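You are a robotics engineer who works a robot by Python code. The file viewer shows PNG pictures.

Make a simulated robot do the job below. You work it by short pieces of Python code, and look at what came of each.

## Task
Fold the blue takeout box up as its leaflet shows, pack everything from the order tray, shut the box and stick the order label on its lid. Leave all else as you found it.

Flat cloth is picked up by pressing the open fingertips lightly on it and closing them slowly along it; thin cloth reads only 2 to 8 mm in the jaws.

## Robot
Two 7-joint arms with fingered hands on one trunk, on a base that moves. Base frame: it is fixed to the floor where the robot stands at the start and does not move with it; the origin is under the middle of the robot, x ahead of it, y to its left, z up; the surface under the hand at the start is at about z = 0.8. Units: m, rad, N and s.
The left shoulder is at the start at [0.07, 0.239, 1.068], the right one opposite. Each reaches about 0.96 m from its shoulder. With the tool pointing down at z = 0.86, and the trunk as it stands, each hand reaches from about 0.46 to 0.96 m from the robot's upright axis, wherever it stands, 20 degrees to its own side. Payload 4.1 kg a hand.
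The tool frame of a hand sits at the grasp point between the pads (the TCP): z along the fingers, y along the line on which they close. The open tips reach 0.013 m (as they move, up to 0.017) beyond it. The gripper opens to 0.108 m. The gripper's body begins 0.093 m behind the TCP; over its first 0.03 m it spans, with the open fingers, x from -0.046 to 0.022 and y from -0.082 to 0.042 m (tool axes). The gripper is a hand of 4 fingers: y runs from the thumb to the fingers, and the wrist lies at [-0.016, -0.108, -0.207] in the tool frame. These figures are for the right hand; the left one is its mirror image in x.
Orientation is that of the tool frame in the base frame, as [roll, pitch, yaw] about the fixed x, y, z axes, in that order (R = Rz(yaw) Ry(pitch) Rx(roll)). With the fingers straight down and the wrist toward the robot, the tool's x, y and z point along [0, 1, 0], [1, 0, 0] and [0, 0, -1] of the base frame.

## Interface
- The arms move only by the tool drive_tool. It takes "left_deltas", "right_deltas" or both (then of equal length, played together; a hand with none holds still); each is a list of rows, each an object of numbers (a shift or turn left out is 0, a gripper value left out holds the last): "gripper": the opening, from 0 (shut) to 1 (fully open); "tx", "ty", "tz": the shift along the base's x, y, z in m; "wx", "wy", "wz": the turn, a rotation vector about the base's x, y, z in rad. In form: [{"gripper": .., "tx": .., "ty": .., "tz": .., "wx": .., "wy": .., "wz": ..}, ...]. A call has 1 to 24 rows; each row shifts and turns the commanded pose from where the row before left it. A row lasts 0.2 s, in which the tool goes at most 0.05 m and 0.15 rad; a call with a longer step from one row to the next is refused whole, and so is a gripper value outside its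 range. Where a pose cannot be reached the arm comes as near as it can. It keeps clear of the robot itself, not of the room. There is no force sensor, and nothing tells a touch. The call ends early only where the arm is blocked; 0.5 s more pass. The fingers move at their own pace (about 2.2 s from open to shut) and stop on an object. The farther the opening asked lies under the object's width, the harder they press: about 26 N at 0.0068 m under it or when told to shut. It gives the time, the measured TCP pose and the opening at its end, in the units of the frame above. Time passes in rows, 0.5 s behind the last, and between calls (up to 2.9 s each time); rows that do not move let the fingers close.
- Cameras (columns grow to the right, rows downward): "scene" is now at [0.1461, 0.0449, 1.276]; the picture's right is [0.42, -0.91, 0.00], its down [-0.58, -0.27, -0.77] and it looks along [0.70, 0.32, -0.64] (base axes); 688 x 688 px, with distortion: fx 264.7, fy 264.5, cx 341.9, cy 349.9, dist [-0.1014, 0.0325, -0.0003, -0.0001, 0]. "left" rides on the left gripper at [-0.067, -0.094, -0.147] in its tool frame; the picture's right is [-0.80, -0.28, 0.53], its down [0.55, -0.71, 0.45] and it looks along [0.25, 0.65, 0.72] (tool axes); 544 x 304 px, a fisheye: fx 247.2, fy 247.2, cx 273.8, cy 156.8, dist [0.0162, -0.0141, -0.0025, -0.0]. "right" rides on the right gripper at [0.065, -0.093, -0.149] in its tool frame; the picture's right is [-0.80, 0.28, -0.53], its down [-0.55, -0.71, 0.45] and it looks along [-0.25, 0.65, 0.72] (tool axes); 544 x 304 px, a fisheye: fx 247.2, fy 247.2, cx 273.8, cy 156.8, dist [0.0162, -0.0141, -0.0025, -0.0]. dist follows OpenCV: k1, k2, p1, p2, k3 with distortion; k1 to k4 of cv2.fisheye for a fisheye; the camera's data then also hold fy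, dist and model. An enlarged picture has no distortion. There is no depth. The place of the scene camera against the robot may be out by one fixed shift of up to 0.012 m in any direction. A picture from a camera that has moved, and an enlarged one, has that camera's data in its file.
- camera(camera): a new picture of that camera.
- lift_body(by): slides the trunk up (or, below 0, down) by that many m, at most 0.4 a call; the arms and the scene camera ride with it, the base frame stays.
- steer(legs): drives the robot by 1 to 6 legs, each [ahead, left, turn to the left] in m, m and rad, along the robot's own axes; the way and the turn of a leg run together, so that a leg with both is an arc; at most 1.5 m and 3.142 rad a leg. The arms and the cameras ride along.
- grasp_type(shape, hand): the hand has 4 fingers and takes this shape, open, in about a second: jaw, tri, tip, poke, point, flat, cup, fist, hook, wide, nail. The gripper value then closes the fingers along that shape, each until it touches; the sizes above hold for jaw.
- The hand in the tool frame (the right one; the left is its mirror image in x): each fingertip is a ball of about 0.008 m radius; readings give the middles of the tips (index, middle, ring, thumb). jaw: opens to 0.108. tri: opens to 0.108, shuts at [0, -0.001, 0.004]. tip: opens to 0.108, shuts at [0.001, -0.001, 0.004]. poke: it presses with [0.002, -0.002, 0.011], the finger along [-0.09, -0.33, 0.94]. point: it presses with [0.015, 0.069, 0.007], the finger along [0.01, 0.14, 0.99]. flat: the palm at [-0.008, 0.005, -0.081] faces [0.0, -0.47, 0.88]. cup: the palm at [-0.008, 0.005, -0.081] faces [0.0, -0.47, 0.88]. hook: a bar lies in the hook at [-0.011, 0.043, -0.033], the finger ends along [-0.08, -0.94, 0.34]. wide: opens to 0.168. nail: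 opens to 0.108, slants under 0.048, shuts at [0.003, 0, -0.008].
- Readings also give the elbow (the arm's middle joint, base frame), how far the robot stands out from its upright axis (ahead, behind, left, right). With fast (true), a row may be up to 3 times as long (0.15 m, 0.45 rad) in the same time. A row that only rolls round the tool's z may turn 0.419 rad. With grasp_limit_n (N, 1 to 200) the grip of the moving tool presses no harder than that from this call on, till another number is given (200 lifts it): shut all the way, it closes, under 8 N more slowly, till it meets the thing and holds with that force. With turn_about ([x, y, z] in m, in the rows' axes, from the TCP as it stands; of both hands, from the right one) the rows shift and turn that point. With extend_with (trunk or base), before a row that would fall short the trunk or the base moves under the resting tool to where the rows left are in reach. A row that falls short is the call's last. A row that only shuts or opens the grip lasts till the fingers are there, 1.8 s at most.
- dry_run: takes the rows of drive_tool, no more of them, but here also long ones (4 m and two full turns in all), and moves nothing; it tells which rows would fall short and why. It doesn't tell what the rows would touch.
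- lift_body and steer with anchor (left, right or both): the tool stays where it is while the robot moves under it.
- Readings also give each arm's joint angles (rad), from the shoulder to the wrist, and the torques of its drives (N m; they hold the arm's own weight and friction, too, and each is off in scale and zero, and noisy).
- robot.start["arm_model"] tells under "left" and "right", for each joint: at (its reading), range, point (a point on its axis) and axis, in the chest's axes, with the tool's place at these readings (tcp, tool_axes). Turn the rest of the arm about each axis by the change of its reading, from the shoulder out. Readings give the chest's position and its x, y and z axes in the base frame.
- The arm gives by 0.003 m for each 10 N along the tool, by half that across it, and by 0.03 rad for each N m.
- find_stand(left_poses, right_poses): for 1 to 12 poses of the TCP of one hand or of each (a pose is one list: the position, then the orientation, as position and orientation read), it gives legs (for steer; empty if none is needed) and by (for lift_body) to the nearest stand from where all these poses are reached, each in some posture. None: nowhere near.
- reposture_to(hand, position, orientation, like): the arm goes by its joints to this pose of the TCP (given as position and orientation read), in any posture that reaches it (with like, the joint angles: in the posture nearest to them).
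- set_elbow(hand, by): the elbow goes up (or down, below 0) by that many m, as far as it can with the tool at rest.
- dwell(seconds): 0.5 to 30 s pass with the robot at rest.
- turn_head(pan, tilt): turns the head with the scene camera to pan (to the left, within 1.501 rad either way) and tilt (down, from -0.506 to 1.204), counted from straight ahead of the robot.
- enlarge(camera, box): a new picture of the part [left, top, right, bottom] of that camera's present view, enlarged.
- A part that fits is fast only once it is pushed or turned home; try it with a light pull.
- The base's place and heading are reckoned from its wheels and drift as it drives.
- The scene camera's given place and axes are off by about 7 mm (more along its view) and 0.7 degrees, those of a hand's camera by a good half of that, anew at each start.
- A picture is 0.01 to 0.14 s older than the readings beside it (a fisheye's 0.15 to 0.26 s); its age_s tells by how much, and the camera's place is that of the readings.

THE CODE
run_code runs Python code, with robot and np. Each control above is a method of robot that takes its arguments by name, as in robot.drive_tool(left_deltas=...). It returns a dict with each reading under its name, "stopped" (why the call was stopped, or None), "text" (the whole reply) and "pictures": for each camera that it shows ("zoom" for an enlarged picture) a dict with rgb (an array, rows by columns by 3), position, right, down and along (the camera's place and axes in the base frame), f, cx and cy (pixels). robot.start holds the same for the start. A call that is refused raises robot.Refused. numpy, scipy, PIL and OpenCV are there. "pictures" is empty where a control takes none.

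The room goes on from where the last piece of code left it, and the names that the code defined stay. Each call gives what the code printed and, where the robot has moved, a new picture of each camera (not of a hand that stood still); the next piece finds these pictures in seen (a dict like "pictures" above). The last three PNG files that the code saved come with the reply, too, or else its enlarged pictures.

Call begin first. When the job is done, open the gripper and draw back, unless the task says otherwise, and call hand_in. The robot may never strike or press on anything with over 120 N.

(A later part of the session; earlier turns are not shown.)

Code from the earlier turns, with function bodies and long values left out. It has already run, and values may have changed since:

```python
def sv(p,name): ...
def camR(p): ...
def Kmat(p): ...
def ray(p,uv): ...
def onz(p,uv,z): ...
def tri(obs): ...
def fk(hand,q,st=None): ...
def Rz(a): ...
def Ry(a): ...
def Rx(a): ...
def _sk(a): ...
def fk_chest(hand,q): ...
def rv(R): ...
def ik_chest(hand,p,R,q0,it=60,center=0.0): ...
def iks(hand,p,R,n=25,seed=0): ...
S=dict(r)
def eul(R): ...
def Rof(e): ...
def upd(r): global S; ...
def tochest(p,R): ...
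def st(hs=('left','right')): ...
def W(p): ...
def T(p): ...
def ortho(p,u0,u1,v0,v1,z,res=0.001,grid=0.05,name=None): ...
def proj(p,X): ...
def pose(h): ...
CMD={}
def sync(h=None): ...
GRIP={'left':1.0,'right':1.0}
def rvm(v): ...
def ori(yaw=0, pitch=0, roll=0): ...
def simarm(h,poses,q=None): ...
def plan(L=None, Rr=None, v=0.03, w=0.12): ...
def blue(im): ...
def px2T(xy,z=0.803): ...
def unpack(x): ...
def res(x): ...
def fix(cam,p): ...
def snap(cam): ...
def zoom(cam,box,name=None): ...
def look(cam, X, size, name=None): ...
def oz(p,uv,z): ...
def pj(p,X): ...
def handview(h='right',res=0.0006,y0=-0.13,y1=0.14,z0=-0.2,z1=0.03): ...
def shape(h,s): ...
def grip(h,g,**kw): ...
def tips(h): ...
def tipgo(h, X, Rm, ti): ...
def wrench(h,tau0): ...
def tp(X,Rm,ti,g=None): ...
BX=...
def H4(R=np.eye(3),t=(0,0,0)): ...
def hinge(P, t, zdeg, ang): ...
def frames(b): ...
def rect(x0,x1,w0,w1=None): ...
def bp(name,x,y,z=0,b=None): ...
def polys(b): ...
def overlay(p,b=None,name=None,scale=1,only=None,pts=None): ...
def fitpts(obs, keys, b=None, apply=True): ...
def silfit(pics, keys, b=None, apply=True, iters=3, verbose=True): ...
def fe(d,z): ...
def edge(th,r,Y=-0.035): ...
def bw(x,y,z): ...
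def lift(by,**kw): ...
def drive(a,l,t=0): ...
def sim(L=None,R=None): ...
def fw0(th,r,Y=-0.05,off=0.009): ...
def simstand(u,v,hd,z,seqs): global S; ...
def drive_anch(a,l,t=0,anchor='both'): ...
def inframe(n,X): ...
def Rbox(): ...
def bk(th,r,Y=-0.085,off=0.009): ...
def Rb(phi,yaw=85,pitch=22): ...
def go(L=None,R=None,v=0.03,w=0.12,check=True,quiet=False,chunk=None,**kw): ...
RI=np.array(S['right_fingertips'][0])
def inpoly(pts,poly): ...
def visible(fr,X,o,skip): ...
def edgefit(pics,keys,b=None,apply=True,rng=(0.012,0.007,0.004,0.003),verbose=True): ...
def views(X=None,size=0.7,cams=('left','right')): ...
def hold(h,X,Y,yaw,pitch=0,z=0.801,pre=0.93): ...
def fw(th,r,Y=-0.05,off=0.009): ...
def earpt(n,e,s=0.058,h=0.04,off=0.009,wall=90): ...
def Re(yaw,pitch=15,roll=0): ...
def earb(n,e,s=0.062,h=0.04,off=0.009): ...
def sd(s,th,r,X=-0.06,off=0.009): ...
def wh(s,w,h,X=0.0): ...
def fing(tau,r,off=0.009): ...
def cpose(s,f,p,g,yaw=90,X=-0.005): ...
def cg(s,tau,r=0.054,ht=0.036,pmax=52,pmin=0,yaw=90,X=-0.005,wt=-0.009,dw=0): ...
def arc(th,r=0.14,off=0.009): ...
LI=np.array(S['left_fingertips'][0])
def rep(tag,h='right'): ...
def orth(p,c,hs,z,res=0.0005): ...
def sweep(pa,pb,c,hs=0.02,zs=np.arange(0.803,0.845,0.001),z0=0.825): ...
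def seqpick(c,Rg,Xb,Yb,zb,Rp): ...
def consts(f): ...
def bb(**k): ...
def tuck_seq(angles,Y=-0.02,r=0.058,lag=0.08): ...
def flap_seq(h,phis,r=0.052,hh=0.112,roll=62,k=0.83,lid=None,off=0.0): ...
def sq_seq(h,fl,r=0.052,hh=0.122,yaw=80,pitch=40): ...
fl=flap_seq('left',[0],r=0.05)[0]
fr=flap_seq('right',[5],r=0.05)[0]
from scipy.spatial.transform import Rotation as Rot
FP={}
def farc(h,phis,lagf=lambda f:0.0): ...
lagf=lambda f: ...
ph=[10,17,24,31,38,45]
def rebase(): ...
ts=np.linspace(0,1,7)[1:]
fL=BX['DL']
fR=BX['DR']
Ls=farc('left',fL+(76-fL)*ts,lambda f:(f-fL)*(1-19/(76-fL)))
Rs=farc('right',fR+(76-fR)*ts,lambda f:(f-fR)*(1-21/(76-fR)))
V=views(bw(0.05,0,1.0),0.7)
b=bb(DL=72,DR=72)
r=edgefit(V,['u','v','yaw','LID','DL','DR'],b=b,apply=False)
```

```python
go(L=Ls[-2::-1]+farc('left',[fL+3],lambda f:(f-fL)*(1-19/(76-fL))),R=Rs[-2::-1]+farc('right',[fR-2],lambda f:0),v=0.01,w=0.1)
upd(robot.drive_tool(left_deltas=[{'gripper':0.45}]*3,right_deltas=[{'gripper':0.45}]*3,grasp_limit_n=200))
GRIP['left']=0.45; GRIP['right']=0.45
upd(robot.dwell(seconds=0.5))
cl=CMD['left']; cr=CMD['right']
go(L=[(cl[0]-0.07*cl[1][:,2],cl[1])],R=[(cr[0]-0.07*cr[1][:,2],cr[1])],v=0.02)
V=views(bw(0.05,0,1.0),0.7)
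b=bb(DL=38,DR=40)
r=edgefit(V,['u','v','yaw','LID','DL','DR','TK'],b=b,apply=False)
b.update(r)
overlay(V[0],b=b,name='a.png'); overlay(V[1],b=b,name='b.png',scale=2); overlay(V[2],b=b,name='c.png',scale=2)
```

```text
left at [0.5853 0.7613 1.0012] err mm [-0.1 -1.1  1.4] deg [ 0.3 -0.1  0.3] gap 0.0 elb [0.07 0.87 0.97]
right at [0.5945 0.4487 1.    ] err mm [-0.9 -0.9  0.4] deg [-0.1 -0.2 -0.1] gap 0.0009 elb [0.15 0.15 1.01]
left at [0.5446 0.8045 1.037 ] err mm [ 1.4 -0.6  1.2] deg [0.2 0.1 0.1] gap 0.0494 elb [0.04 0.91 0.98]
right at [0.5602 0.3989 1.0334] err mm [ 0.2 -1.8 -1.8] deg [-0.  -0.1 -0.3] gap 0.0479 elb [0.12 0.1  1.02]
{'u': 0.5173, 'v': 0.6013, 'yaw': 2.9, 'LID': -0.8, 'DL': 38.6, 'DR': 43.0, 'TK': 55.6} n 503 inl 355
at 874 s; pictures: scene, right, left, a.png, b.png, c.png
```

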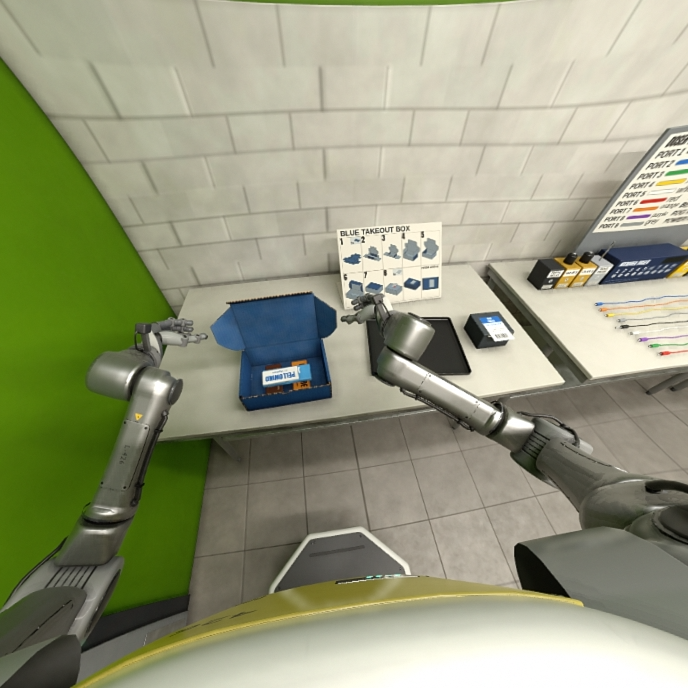

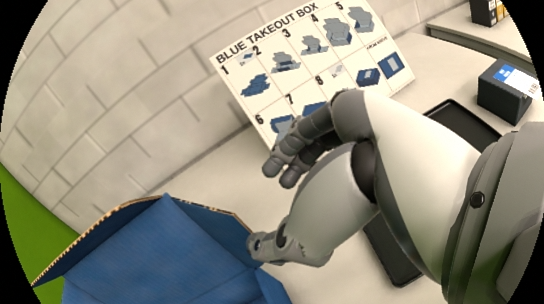

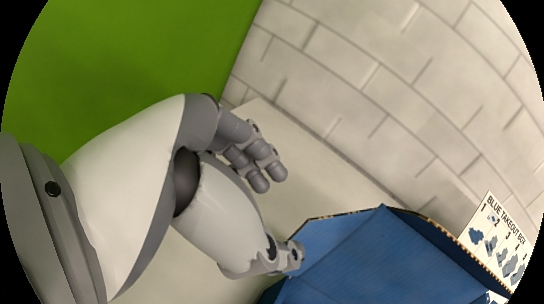

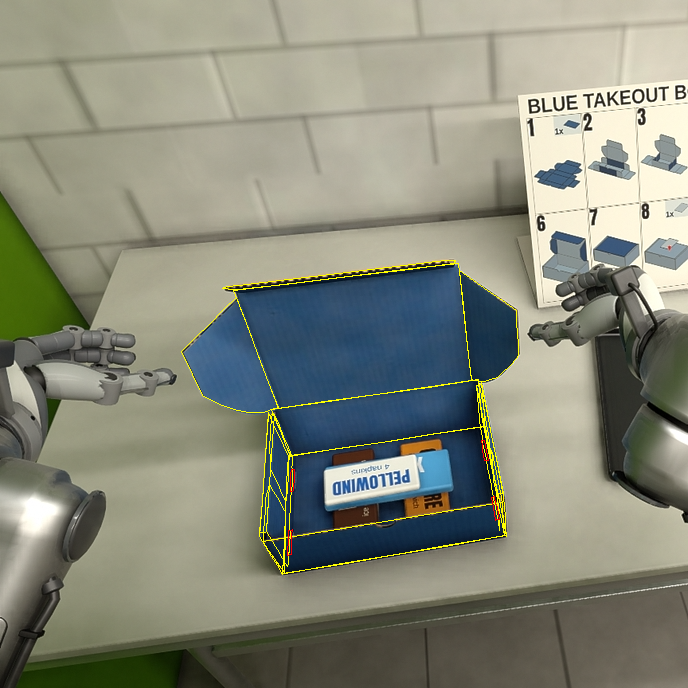

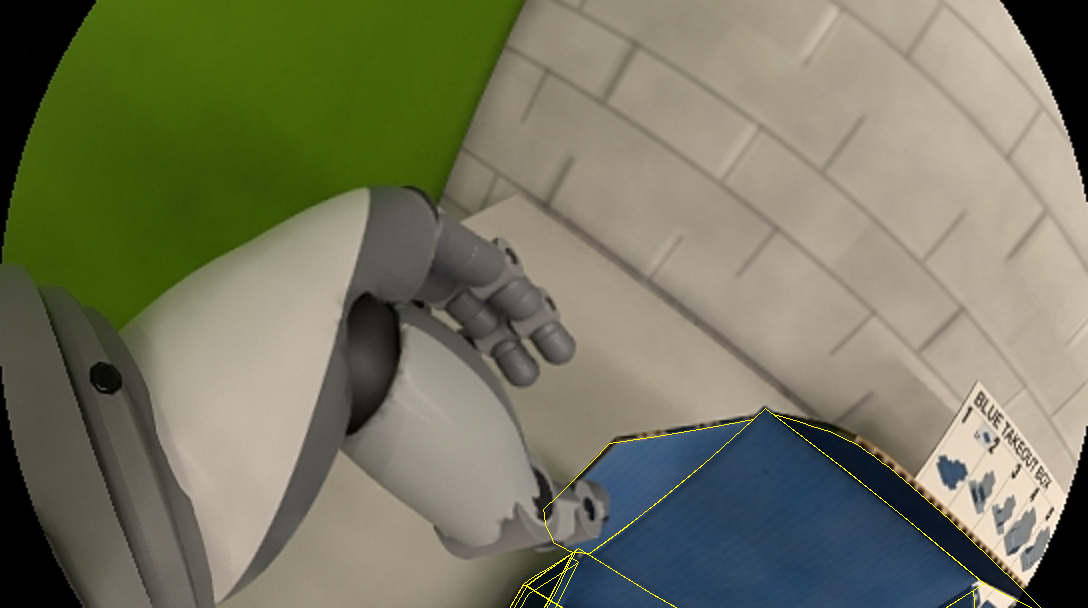

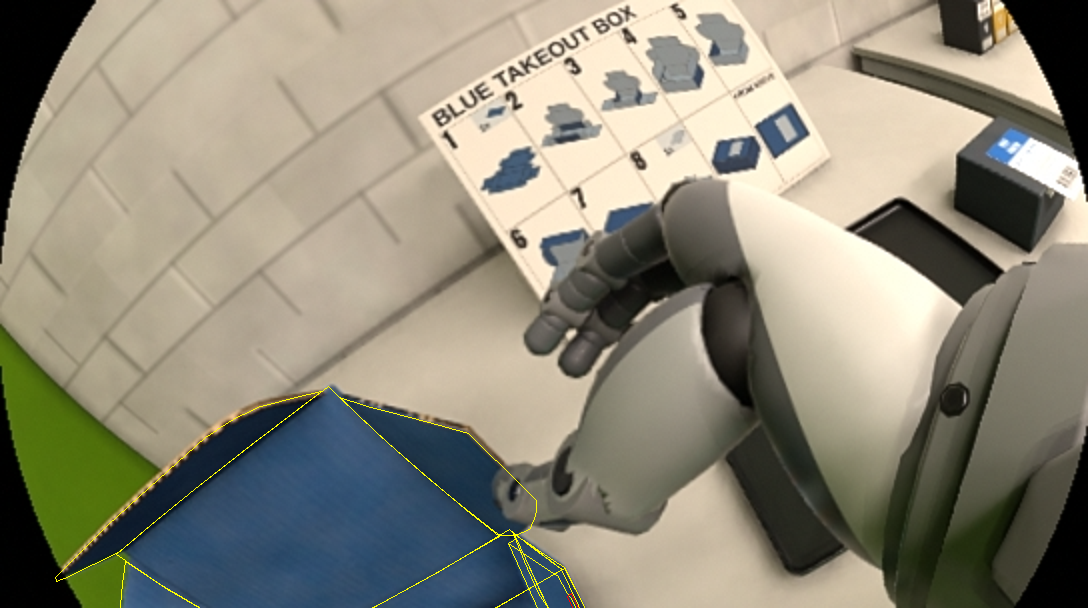

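```python
BX.update(r)
def sq1(h,f_,l,r=None,hh=0.122,yaw=70,pitch=40,off=0.0):
    s=1 if h=='left' else -1; n='DL' if s>0 else 'DR'
    if r is None: r=0.057-0.008*np.radians(min(max(f_,40),95)-40)
    b=bb(**{n:f_,'LID':l}); Rm=Rbox()@ori(-s*yaw,pitch,0)
    return tp(bp(n,r,-s*hh,-0.009-off,b),Rm,LI if s>0 else RI)
shape('left','point'); shape('right','point')
preL=sq1('left',38,-0.8,off=0.02); preR=sq1('right',42,-0.8,off=0.02)
upL=(preL[0]+np.array([-0.01,0.04,0.03]),preL[1]); upR=(preR[0]+np.array([-0.01,-0.04,0.03]),preR[1])
Ls=[upL,preL]+[sq1('left',a,l) for a,l in [(40,-0.8),(95,-0.8),(95,64)]]
Rs=[upR,preR]+[sq1('right',a,l) for a,l in [(40,-0.8),(95,-0.8),(95,64)]]
sim(L=Ls,R=Rs)
print(tips('left'),tips('right'))
print(upL[0],upR[0])
```

```text
left [ 0.5403  1.0309 -1.3073  1.3179  0.1925  0.7945  0.6834] {'err': 0.0, 'maxv': 1.085, 'minz': 0.935, 'mg': 0.481, 'dq': 0.181}
right [ 0.5004  0.6815 -1.0001  1.2323 -0.4346  0.6778  1.1001] {'err': 0.0, 'maxv': 0.314, 'minz': 0.934, 'mg': 0.562, 'dq': 0.133}
[[0.5963 0.8487 1.0472]
 [0.4962 0.8395 1.0608]
 [0.4844 0.8462 1.0502]
 [0.5537 0.8423 1.0605]] [[0.6169 0.3635 1.042 ]
 [0.5189 0.3605 1.0543]
 [0.5097 0.3547 1.0431]
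 [0.5775 0.3623 1.0563]]
[0.5826 0.8787 0.9918] [0.6017 0.3344 0.9912]
at 877 s; pictures: scene, right, left
```

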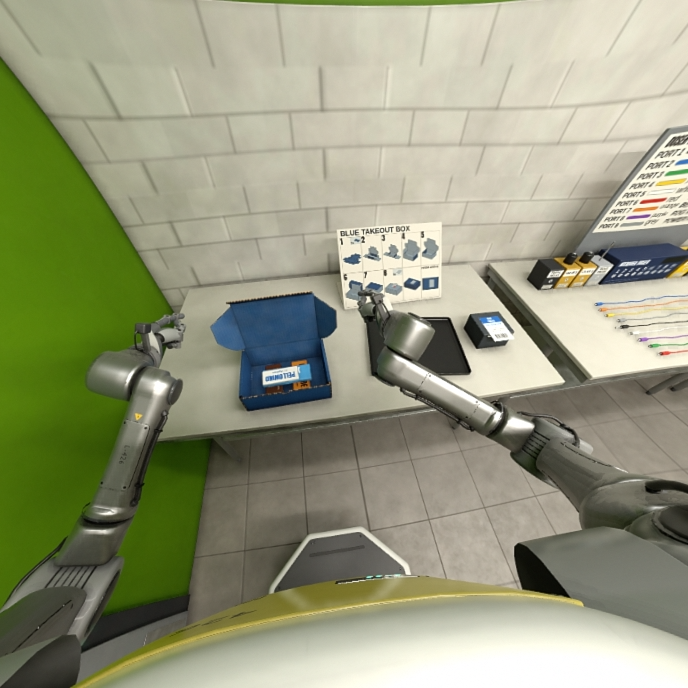

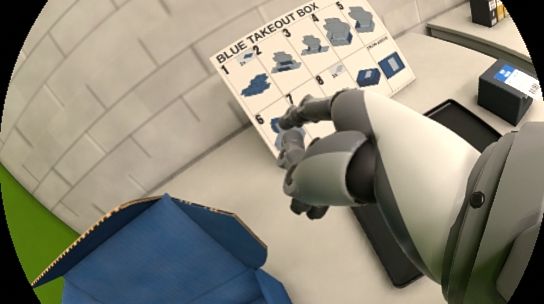

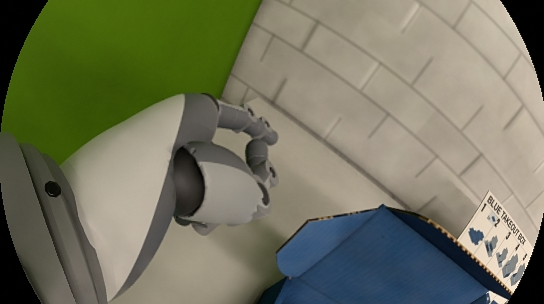

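```python
def sq1(h,f_,l,r=None,hh=0.122,yaw=-8,roll=60,off=0.0):
    s=1 if h=='left' else -1; n='DL' if s>0 else 'DR'
    if r is None: r=0.057-0.008*np.radians(min(max(f_,40),95)-40)
    b=bb(**{n:f_,'LID':l}); Rm=Rbox()@ori(s*yaw,0,-s*roll)
    return tp(bp(n,r,-s*hh,-0.009-off,b),Rm,LI if s>0 else RI)
for h in ('left','right'):
    P,Rm=pose(h)[:2]; print(((tips(h)-P)@Rm).round(4))
preL=sq1('left',38,-0.8,off=0.012); preR=sq1('right',42,-0.8,off=0.012)
upL=(preL[0]+np.array([0.0,0.04,0.02]),preL[1]); upR=(preR[0]+np.array([0.0,-0.04,0.02]),preR[1])
Ls=[upL,preL]+[sq1('left',a,l) for a,l in [(40,-0.8),(95,-0.8),(95,64)]]
Rs=[upR,preR]+[sq1('right',a,l) for a,l in [(40,-0.8),(95,-0.8),(95,64)]]
sim(L=Ls,R=Rs)
go(L=[upL,preL],R=[upR,preR],v=0.02)
V=views(bw(0.05,0,1.0),0.7)
r=edgefit(V,['u','v','yaw','LID','DL','DR'],apply=False)
b=bb(**r)
overlay(V[0],b=b,name='a.png'); overlay(V[1],b=b,name='b.png',scale=2); overlay(V[2],b=b,name='c.png',scale=2)
print(inframe('DL',tips('left')).round(4),inframe('DR',tips('right')).round(4))
```

```text
[[-0.0151  0.0684 -0.    ]
 [ 0.011  -0.0076 -0.0619]
 [ 0.027  -0.0103 -0.0676]
 [-0.0112  0.0339 -0.0287]]
[[ 0.0143  0.0678 -0.0006]
 [-0.0108 -0.008  -0.0588]
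 [-0.0258 -0.011  -0.0618]
 [ 0.0123  0.0368 -0.0287]]
left [ 0.1007  0.9695 -0.5484  1.9065  1.6831 -0.4084  0.3271] {'err': 0.0, 'maxv': 1.078, 'minz': 0.957, 'mg': 0.465, 'dq': 0.364}
right [ 0.4448  0.8409 -1.1344  1.8514  0.5831 -0.1335  1.4296] {'err': 0.0, 'maxv': 0.309, 'minz': 0.957, 'mg': 0.536, 'dq': 0.348}
elbow tucked [0.05 1.05 1.09]
elbow tucked [0.09 0.98 1.04]
left at [0.5269 0.7913 0.9942] err mm [ 2.  -1.4  0.8] deg [ 0.3 -0.4  0. ] gap 0.1037 elb [0.09 0.97 1.03]
right at [0.5396 0.4143 0.9937] err mm [-0.3 -0.   0. ] deg [ 0.1 -0.1 -0.1] gap 0.1037 elb [0.23 0.01 1.23]
{'u': 0.5183, 'v': 0.6018, 'yaw': 3.1, 'LID': -0.9, 'DL': 39.5, 'DR': 42.9} n 915 inl 363
[[ 0.0547 -0.1229 -0.0217]
 [ 0.156  -0.1246 -0.0173]
 [ 0.1662 -0.1136 -0.0258]
 [ 0.0987 -0.1308 -0.0166]] [[ 0.0567  0.1208 -0.0202]
 [ 0.1572  0.1227 -0.0237]
 [ 0.1679  0.1123 -0.0333]
 [ 0.1004  0.1291 -0.019 ]]
at 883 s; pictures: scene, right, left, a.png, b.png, c.png
```

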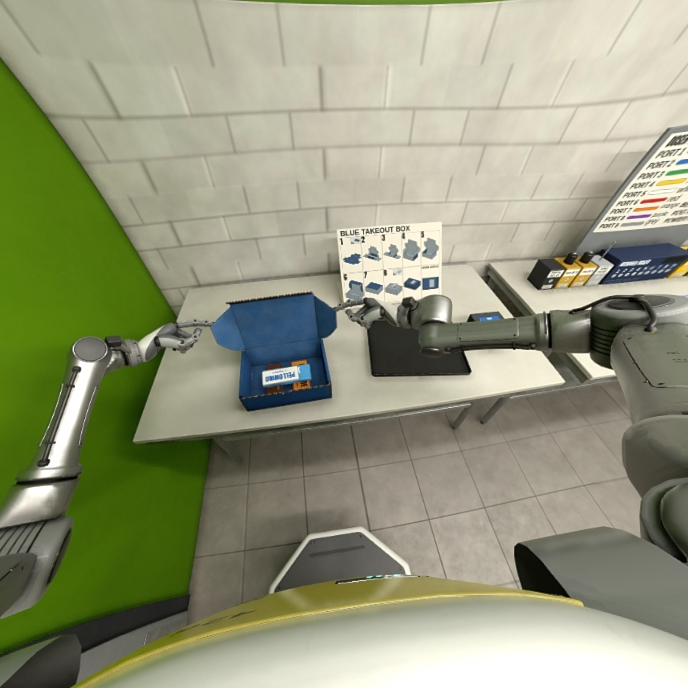

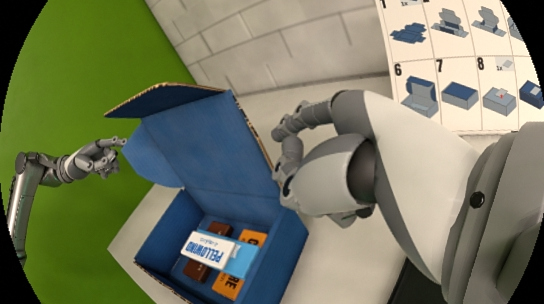

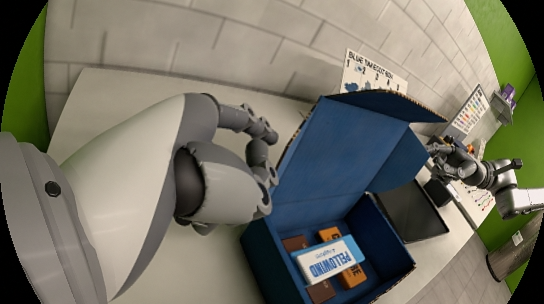

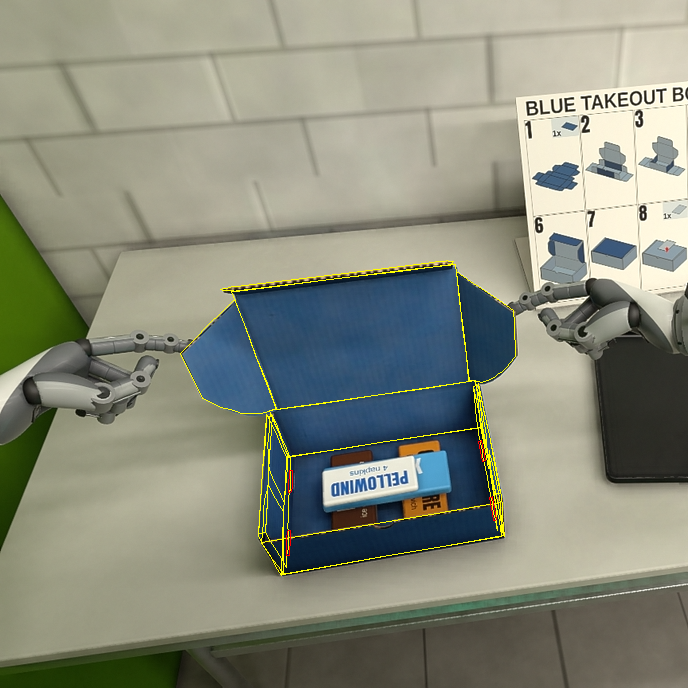

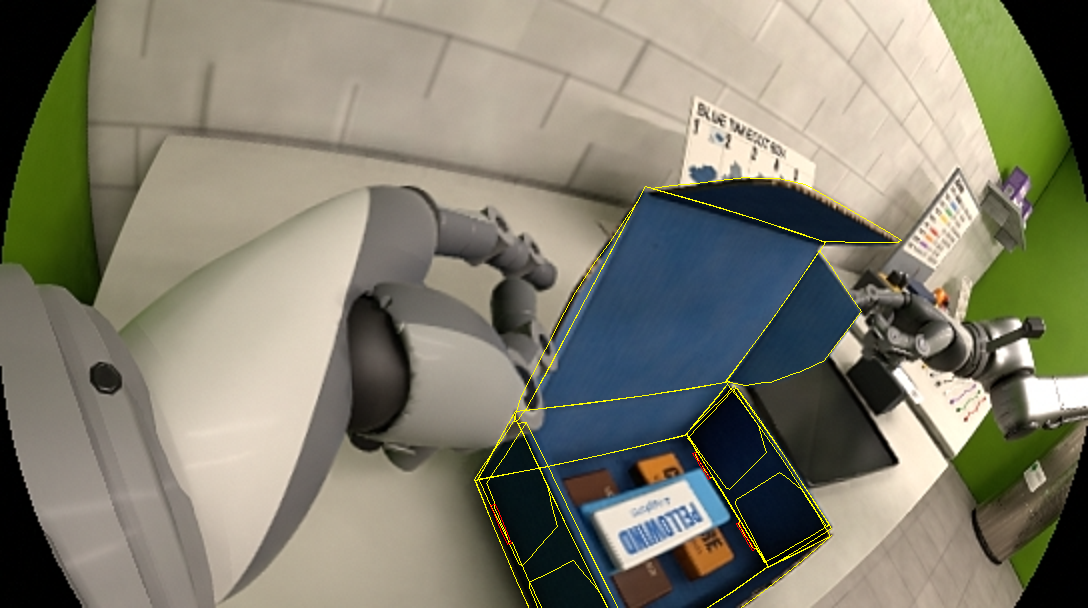

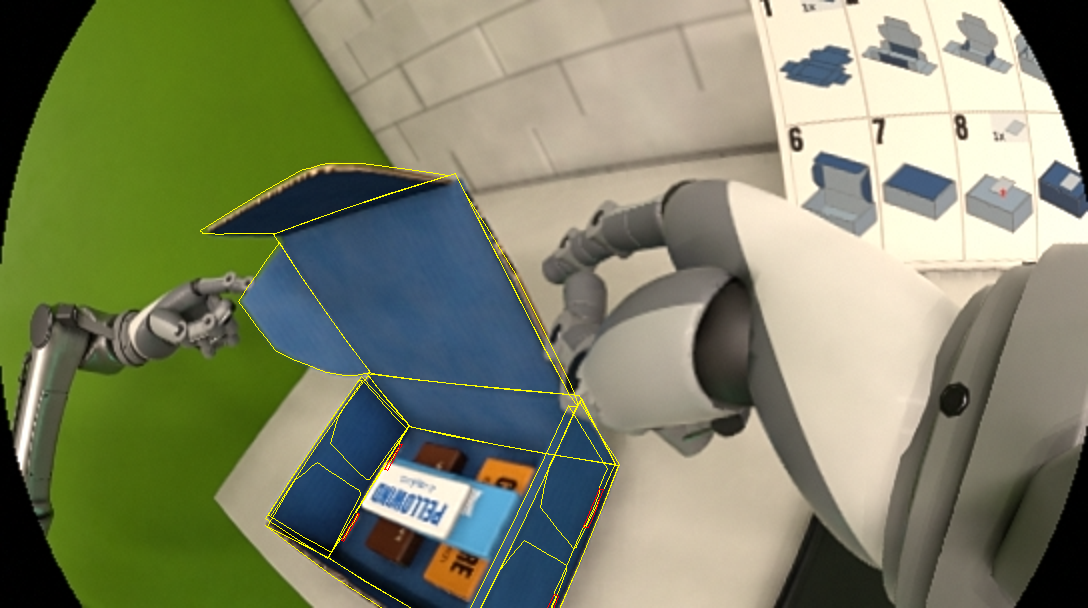

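```python
BX.update(r)
upd(robot.set_elbow(hand='right',by=-0.18)); sync('right'); print(T(S['right_elbow']),S['right_joint angles'])
phs=[41,48,55,62,69,76,83,89,94]
go(L=[sq1('left',a,-1.0) for a in phs],R=[sq1('right',a,-1.0) for a in phs],v=0.008)
V=views(bw(0.05,0,1.0),0.7)
b=bb(DL=92,DR=92)
r=edgefit(V,['u','v','yaw','LID','DL','DR'],b=b,apply=False)
b.update(r)
overlay(V[0],b=b,name='a.png'); overlay(V[1],b=b,name='b.png',scale=2); overlay(V[2],b=b,name='c.png',scale=2)
print(inframe('base',tips('left')[0]).round(4),inframe('base',tips('right')[0]).round(4))
```

```text
[0.187  0.0263 1.1393] [0.674, 0.864, -0.995, 1.403, -0.799, 0.419, 2.985]
left at [0.499  0.738  0.9974] err mm [ 1.7 -1.2  0.8] deg [-0.4 -0.1  0.5] gap 0.1037 elb [0.07 0.96 1.01]
right at [0.5113 0.4643 0.9973] err mm [-0.5  0.2  0.8] deg [ 0.2 -0.  -0.4] gap 0.0001 elb [0.21 0.03 1.17]
{'u': 0.5178, 'v': 0.6007, 'yaw': 2.8, 'LID': 3.6, 'DL': 95.3, 'DR': 93.0} n 710 inl 317
[[0.0528 0.1207 0.2104]] [[ 0.0506 -0.1202  0.2092]]
at 889 s; pictures: scene, right, left, a.png, b.png, c.png
```

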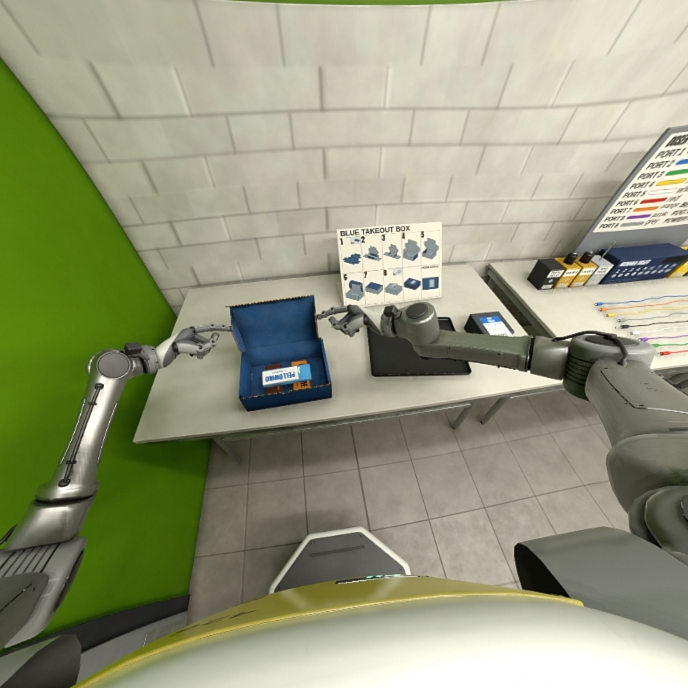

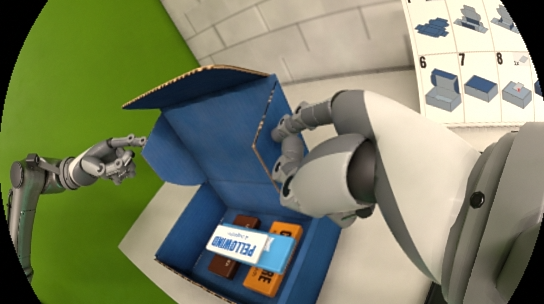

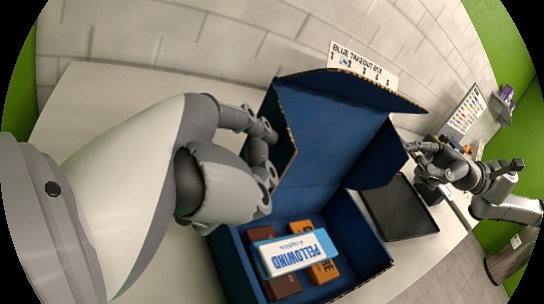

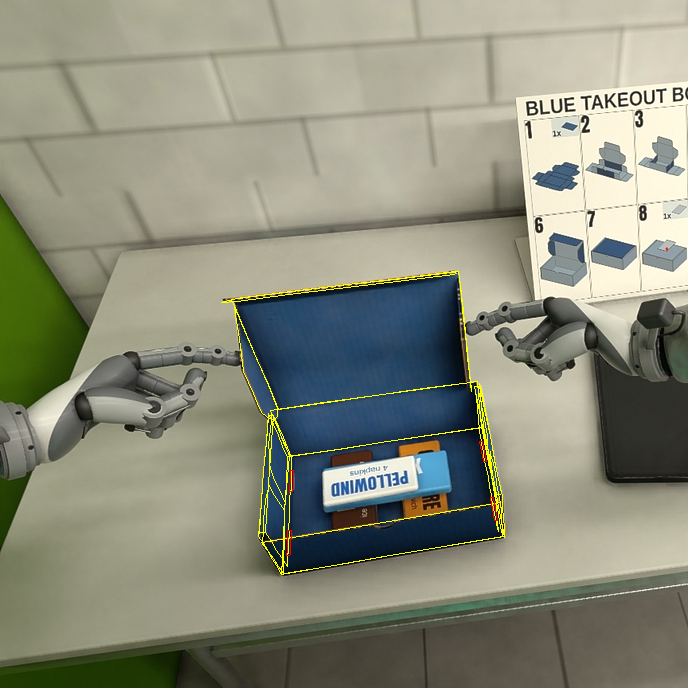

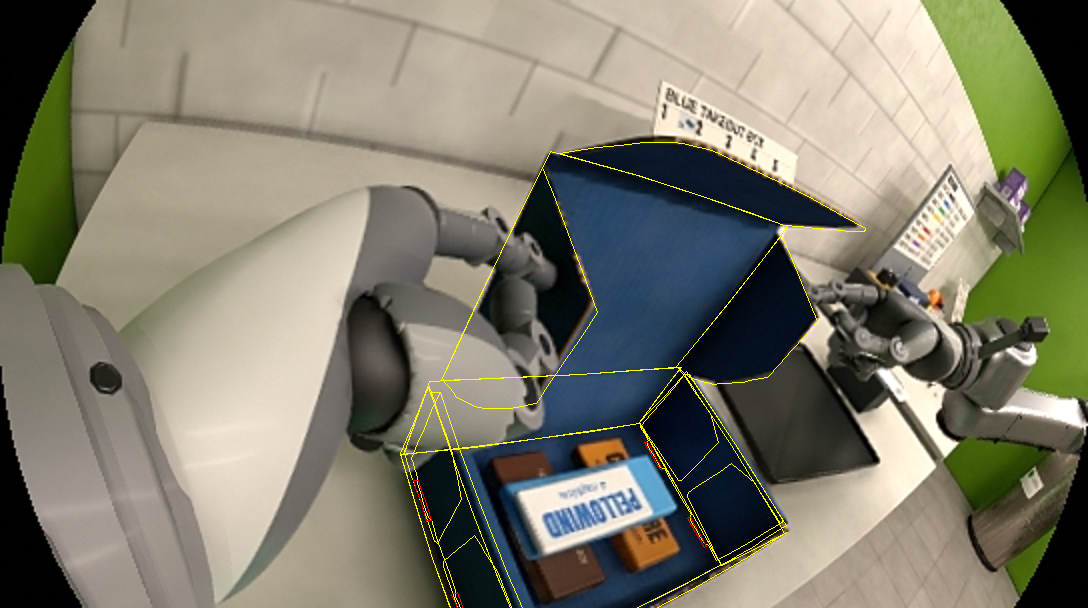

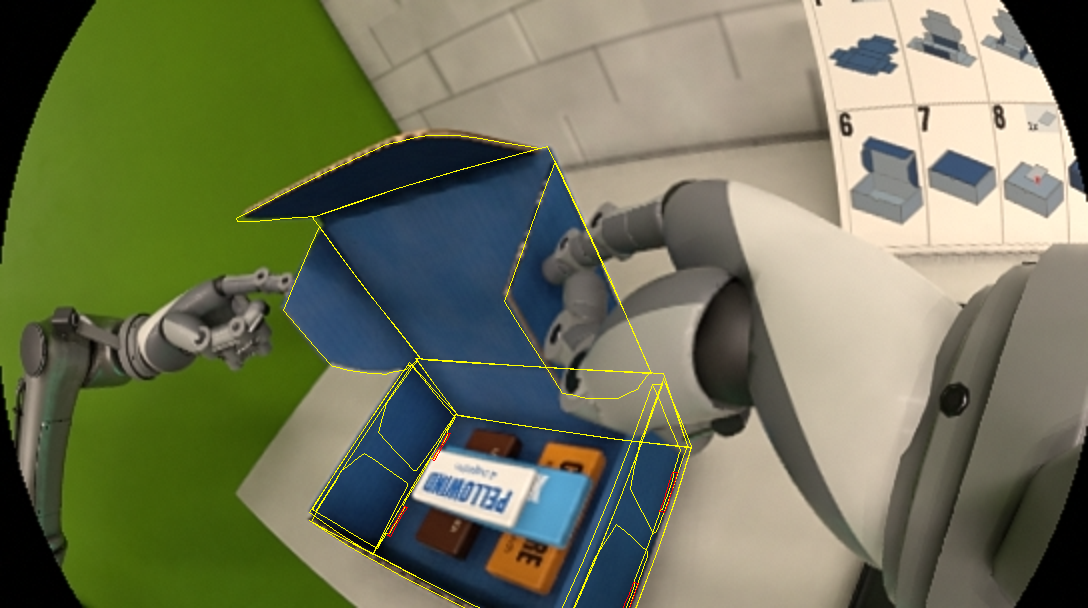

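```python
BX.update(r)
print(inframe('DL',tips('left')[0]).round(4),inframe('DR',tips('right')[0]).round(4))
LP={h:dict(t=tips(h)[0].copy(),p=CMD[h][0].copy(),R=CMD[h][1].copy()) for h in ('left','right')}
LO=bp('LID',0,0,0); LAX=-(bp('LID',0,1,0)-LO); L0=BX['LID']
def larc(h,ds,dy=0):
    F_=LP[h]; out=[]
    for d in ds:
        Q=Rot.from_rotvec(LAX*np.radians(d)).as_matrix()
        t=LO+Q@(F_['t']-LO)
        out.append((F_['p']+t-F_['t']+dy*LAX*(1 if h=='left' else -1),F_['R']))
    return out
print(larc('left',[30])[0][0]-LP['left']['p'])
ds=[5,10,15,20,25,30]
go(L=larc('left',ds),R=larc('right',ds),v=0.008)
V=views(bw(0.0,0,0.95),0.6)
b=bb(LID=L0+28)
r=edgefit(V,['u','v','yaw','LID','DL','DR'],b=b,apply=False)
b.update(r)
overlay(V[0],b=b,name='a.png'); overlay(V[1],b=b,name='b.png',scale=2); overlay(V[2],b=b,name='c.png',scale=2)
```

```text
[[ 0.0402 -0.1268 -0.0098]] [[ 0.0416  0.1256 -0.005 ]]
[-0.0586 -0.0029 -0.0362]
left at [0.4393 0.7347 0.9621] err mm [ 0.6 -1.6  1.7] deg [-0.3 -0.2  0.1] gap 0.104 elb [0.01 0.96 0.99]
right at [0.4527 0.4594 0.9609] err mm [-1.2 -1.8  0.9] deg [ 0.  0. -0.] gap 0.1039 elb [0.17 0.01 1.14]
{'u': 0.5181, 'v': 0.6007, 'yaw': 3.0, 'LID': 33.3, 'DL': 103.9, 'DR': 84.6} n 508 inl 247
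at 893 s; pictures: scene, right, left, a.png, b.png, c.png
```

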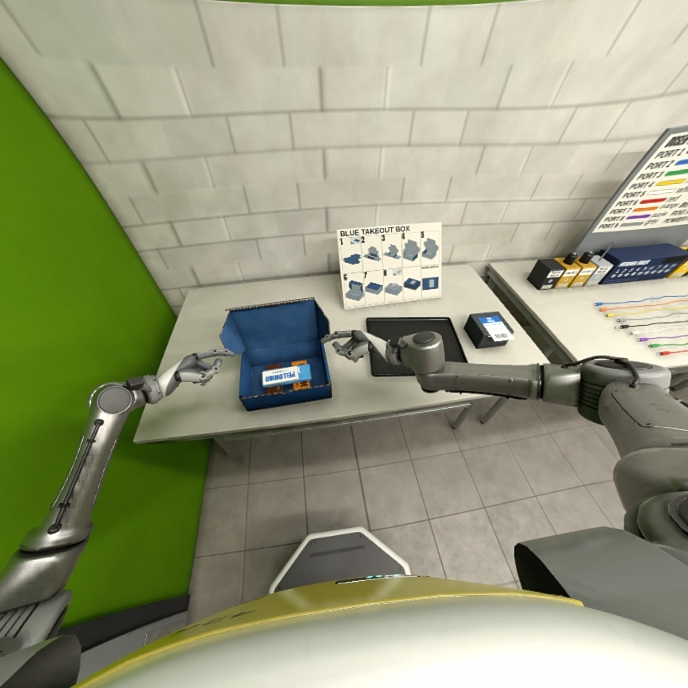

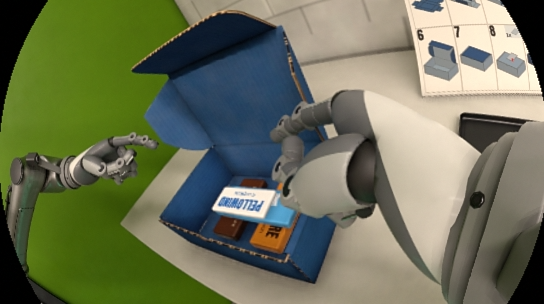

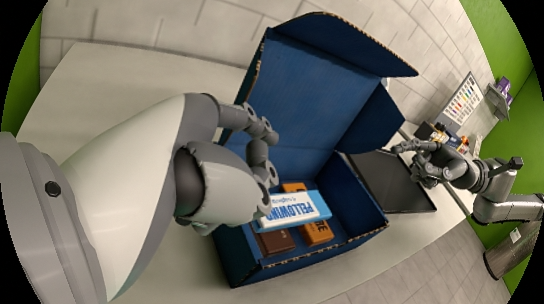

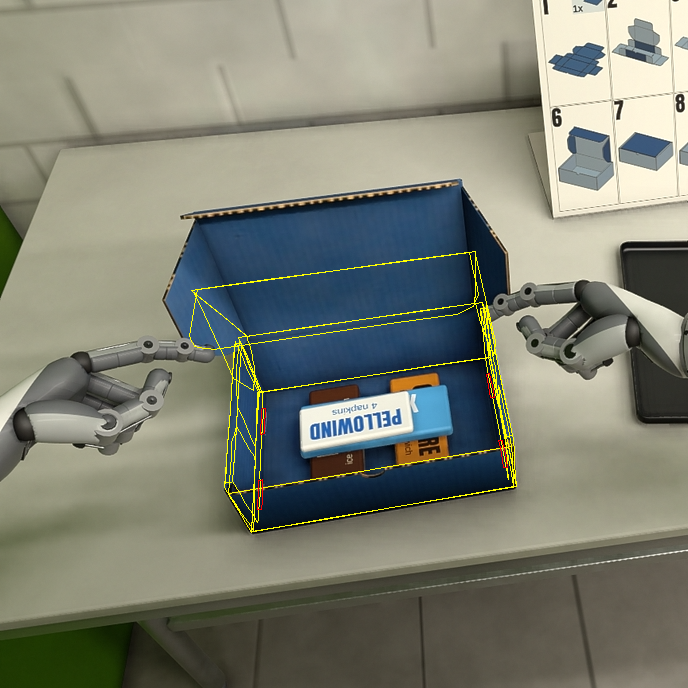

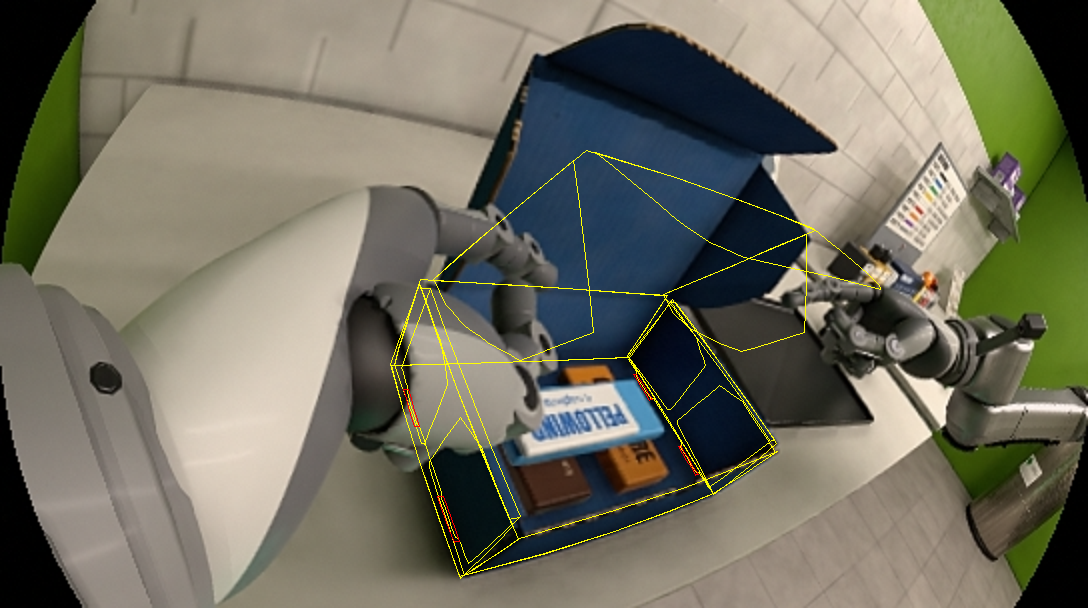

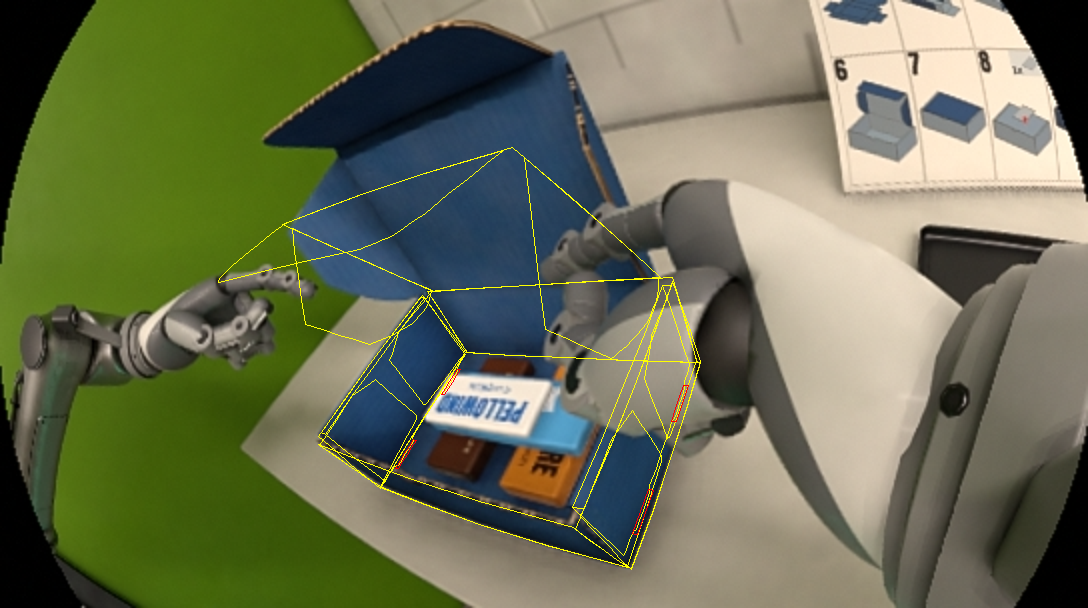

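```python
b=bb(LID=3,DL=60,DR=60)
r=edgefit(V,['u','v','yaw','LID','DL','DR','TK'],b=b,apply=False)
b.update(r); BX.update(r)
overlay(V[1],b=b,name='a.png',scale=2)
z1=look('right',bw(0.07,0.12,0.885),0.10,'b.png')
z2=look('left',bw(0.07,-0.12,0.885),0.10,'c.png')
```

```text
{'u': 0.5181, 'v': 0.6016, 'yaw': 3.1, 'LID': 6.5, 'DL': 68.2, 'DR': 67.5, 'TK': 55.2} n 845 inl 471
at 893 s; pictures: a.png, b.png, c.png
```

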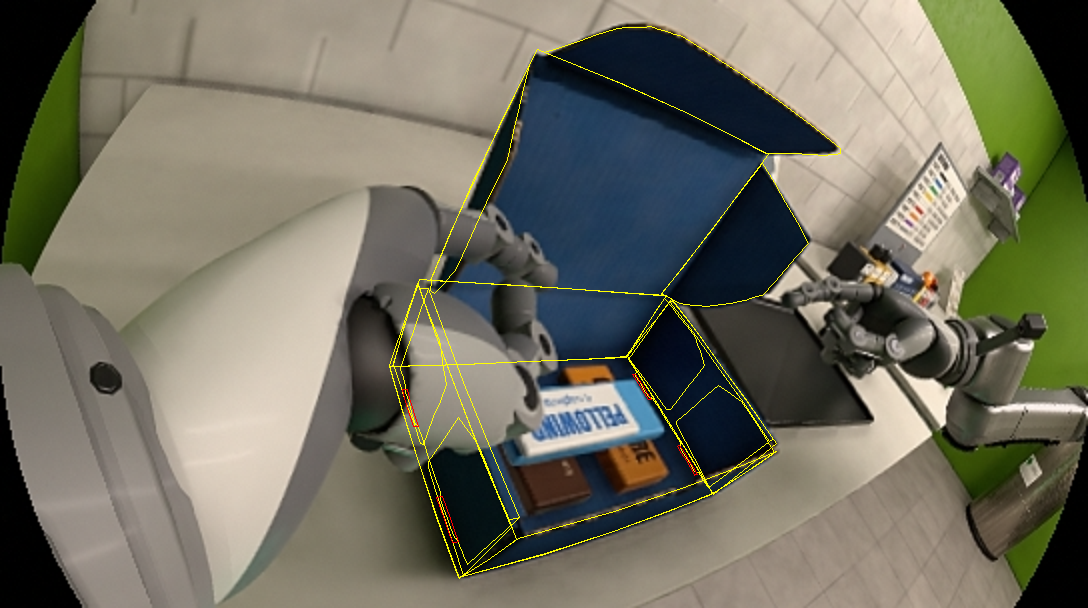

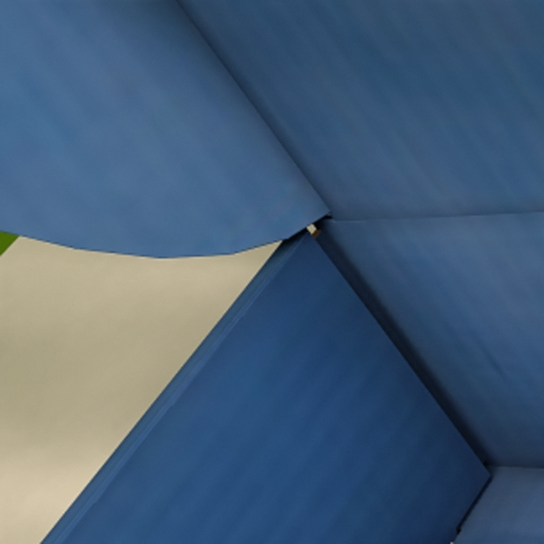

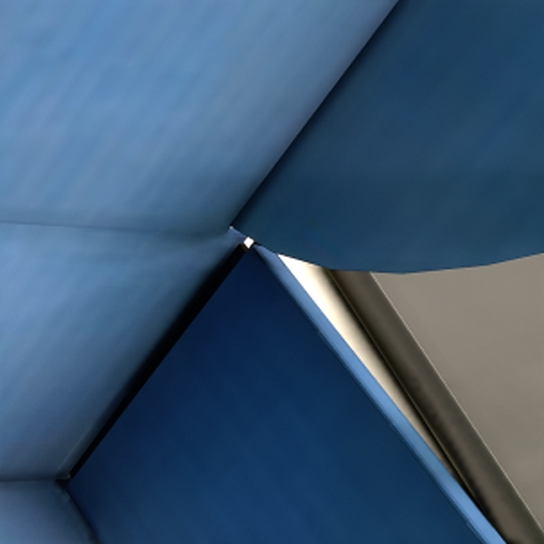

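```python
eY=bw(0,1,0)-bw(0,0,0)
cl=CMD['left']; cr=CMD['right']
go(L=[(cl[0]+0.085*eY+np.array([0.02,0,0.02]),cl[1])],R=[(cr[0]-0.085*eY+np.array([0.02,0,0.02]),cr[1])],v=0.02)
shape('left','jaw'); shape('right','jaw')
upd(robot.drive_tool(left_deltas=[{'gripper':0.5}]*3,right_deltas=[{'gripper':0.5}]*3))
GRIP['left']=0.5; GRIP['right']=0.5
upd(robot.dwell(seconds=0.7))
TT={}
for h in ('left','right'):
    P,Rm=pose(h)[:2]; TT[h]=(tips(h)-P)@Rm; print(TT[h].round(4))
def lg(h,l,hh=0.125,Yt=0.1215,gap=0.0,yaw=25,roll=62,b0=None):
    s=1 if h=='left' else -1
    b=dict(b0 or BX); b['LID']=l
    psi=b['B']+l-90
    Rm=Rbox()@Ry(np.radians(-psi))@ori(-s*yaw,0,-s*roll)
    o=bp('LID',0,0,0,b); e1=bp('LID',1,0,0,b)-o; ey=bp('LID',0,1,0,b)-o; n=bp('LID',0,0,1,b)-o
    th=Rm@TT[h][3]; ix=Rm@TT[h][0]
    p=o+e1*(hh-th@e1)+ey*(s*Yt-th@ey)+n*(-0.009-gap-ix@n)
    return (p,Rm)
for h in ('left','right'):
    p,Rm=lg(h,BX['LID']); print(h,inframe('LID',p+TT[h]@Rm.T).round(4))
Ls=[lg('left',BX['LID'],Yt=0.17,gap=0.003),lg('left',BX['LID'])]+[lg('left',l) for l in (20,35,50,65)]
Rs=[lg('right',BX['LID'],Yt=0.17,gap=0.003),lg('right',BX['LID'])]+[lg('right',l) for l in (20,35,50,65)]
sim(L=Ls,R=Rs)
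for s_ in (Ls,Rs): print([ (q[0]+q[1]@np.array([0,-0.108,-0.207])).round(3).tolist() for q in s_])
st()
```

```text
left at [0.4543 0.8201 0.9828] err mm [ 0.3 -1.1  2.4] deg [-0.4 -0.2  0.1] gap 0.104 elb [0.02 1.   1.03]
right at [0.4793 0.3746 0.9812] err mm [ 0.8 -1.7  1.2] deg [-0.   0.2  0.1] gap 0.1039 elb [ 0.15 -0.02  1.18]
[[-0.0083  0.0351  0.0042]
 [ 0.0096  0.035   0.0042]
 [ 0.0269  0.0348  0.0012]
 [ 0.0029 -0.035   0.0034]]
[[ 0.0077  0.0341  0.0036]
 [-0.0108  0.0344  0.0049]
 [-0.0272  0.0356 -0.0005]
 [-0.0026 -0.0346  0.0032]]
left [[ 0.1345  0.0865 -0.009 ]
 [ 0.1187  0.0941 -0.0125]
 [ 0.1048  0.104  -0.0168]
 [ 0.125   0.1215  0.052 ]]
right [[ 0.1339 -0.0878 -0.009 ]
 [ 0.117  -0.0945 -0.0125]
 [ 0.105  -0.1053 -0.0188]
 [ 0.125  -0.1215  0.0511]]
left [ 0.1587  0.348   0.1305  1.6132  1.8216 -1.1179 -1.0522] {'err': 0.0, 'maxv': 1.011, 'minz': 0.957, 'mg': 0.668, 'dq': 0.165}
right [ 0.401   0.497  -0.763   1.2983 -0.472   0.6275  1.3318] {'err': 0.0, 'maxv': 0.328, 'minz': 0.957, 'mg': 0.46, 'dq': 0.196}
[[0.545, 0.972, 1.109], [0.545, 0.923, 1.109], [0.494, 0.92, 1.092], [0.443, 0.917, 1.059], [0.403, 0.915, 1.015], [0.376, 0.914, 0.961]]
[[0.586, 0.237, 1.109], [0.58, 0.285, 1.108], [0.529, 0.282, 1.091], [0.478, 0.279, 1.059], [0.438, 0.277, 1.015], [0.411, 0.276, 0.962]]
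left p [0.2954 0.8893 0.9827] e [3.133 1.052 1.665] gap 0.0536 elb [-0.17  0.98  1.03] q [ 0.09  0.68  0.1   1.84  1.56 -1.09  0.36]
right p [0.402  0.4567 0.981 ] e [ 3.139 -1.048  1.952] gap 0.0532 elb [0.15 0.   1.18] q [ 0.64  1.06 -1.19  1.66 -0.3   0.26  2.53]
out [0.675, 0.289, 0.559, 0.611] chest [-0.2078, 0.4867, 1.3196] base [-0.2098, 0.4851, 0.183]
at 899 s; pictures: scene, right, left
```

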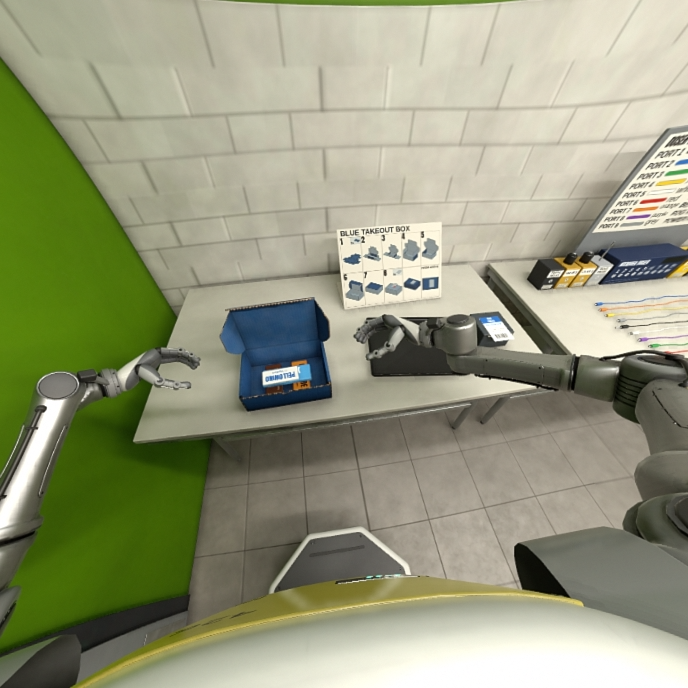

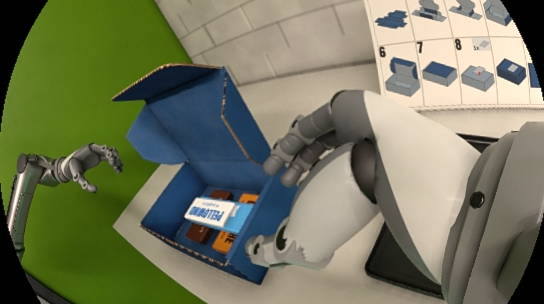

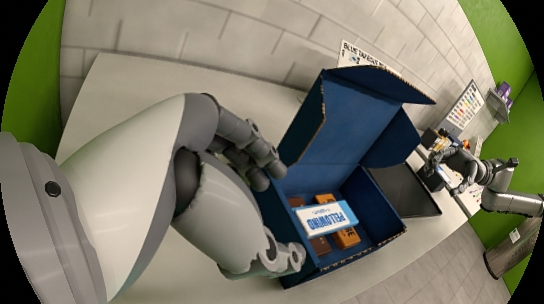

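```python
l0=BX['LID']
go(L=[lg('left',l0,Yt=0.205,gap=0.006,hh=0.128),lg('left',l0,Yt=0.16,gap=0.005,hh=0.128)],R=[lg('right',l0,Yt=0.205,gap=0.006,hh=0.128),lg('right',l0,Yt=0.16,gap=0.005,hh=0.128)],v=0.02)
print(inframe('LID',tips('left')).round(4),inframe('LID',tips('right')).round(4))
go(L=[lg('left',l0,Yt=0.14,gap=0.004,hh=0.128),lg('left',l0,Yt=0.122,gap=0.001,hh=0.128)],R=[lg('right',l0,Yt=0.14,gap=0.004,hh=0.128),lg('right',l0,Yt=0.122,gap=0.001,hh=0.128)],v=0.008)
V=views(bw(0.03,0,0.97),0.6)
b=bb(DL=92,DR=92)
r=edgefit(V,['u','v','yaw','LID','DL','DR'],b=b,apply=False)
b.update(r)
overlay(V[0],b=b,name='a.png'); overlay(V[1],b=b,name='b.png',scale=2); overlay(V[2],b=b,name='c.png',scale=2)
print(inframe('LID',tips('left')).round(4),inframe('LID',tips('right')).round(4))
```

```text
left at [0.5839 0.7507 1.0161] err mm [ 1.4 -1.3  0.7] deg [-0.3 -0.4  0.2] gap 0.0537 elb [0.2  0.94 1.08]
right at [0.5981 0.4593 1.0134] err mm [-0.8  0.4 -1.6] deg [ 0.  -0.   0.1] gap 0.0532 elb [0.28 0.11 1.19]
[[ 0.1385  0.1238 -0.0154]
 [ 0.1227  0.1314 -0.0189]
 [ 0.1088  0.1412 -0.0233]
 [ 0.1284  0.1585  0.0457]] [[ 0.1353 -0.1258 -0.0131]
 [ 0.1184 -0.1325 -0.0166]
 [ 0.1064 -0.1433 -0.023 ]
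 [ 0.1264 -0.1596  0.0469]]
left at [0.5799 0.7114 1.0161] err mm [-0.7 -2.5  0.8] deg [-0.3 -0.4  0.2] gap 0.0543 elb [0.2  0.93 1.07]
right at [0.592  0.4958 1.0149] err mm [-0.9 -0.9 -0. ] deg [-0.1 -0.1  0.1] gap 0.0545 elb [0.29 0.12 1.19]
{'u': 0.5167, 'v': 0.6001, 'yaw': 3.0, 'LID': 6.1, 'DL': 92.9, 'DR': 90.9} n 731 inl 369
[[ 0.1387  0.0847 -0.0092]
 [ 0.1229  0.0923 -0.0128]
 [ 0.109   0.1021 -0.0172]
 [ 0.1282  0.1204  0.0533]] [[ 0.1371 -0.0878 -0.0094]
 [ 0.12   -0.0958 -0.0125]
 [ 0.1081 -0.1066 -0.0189]
 [ 0.1267 -0.124   0.0519]]
at 907 s; pictures: scene, right, left, a.png, b.png, c.png
```

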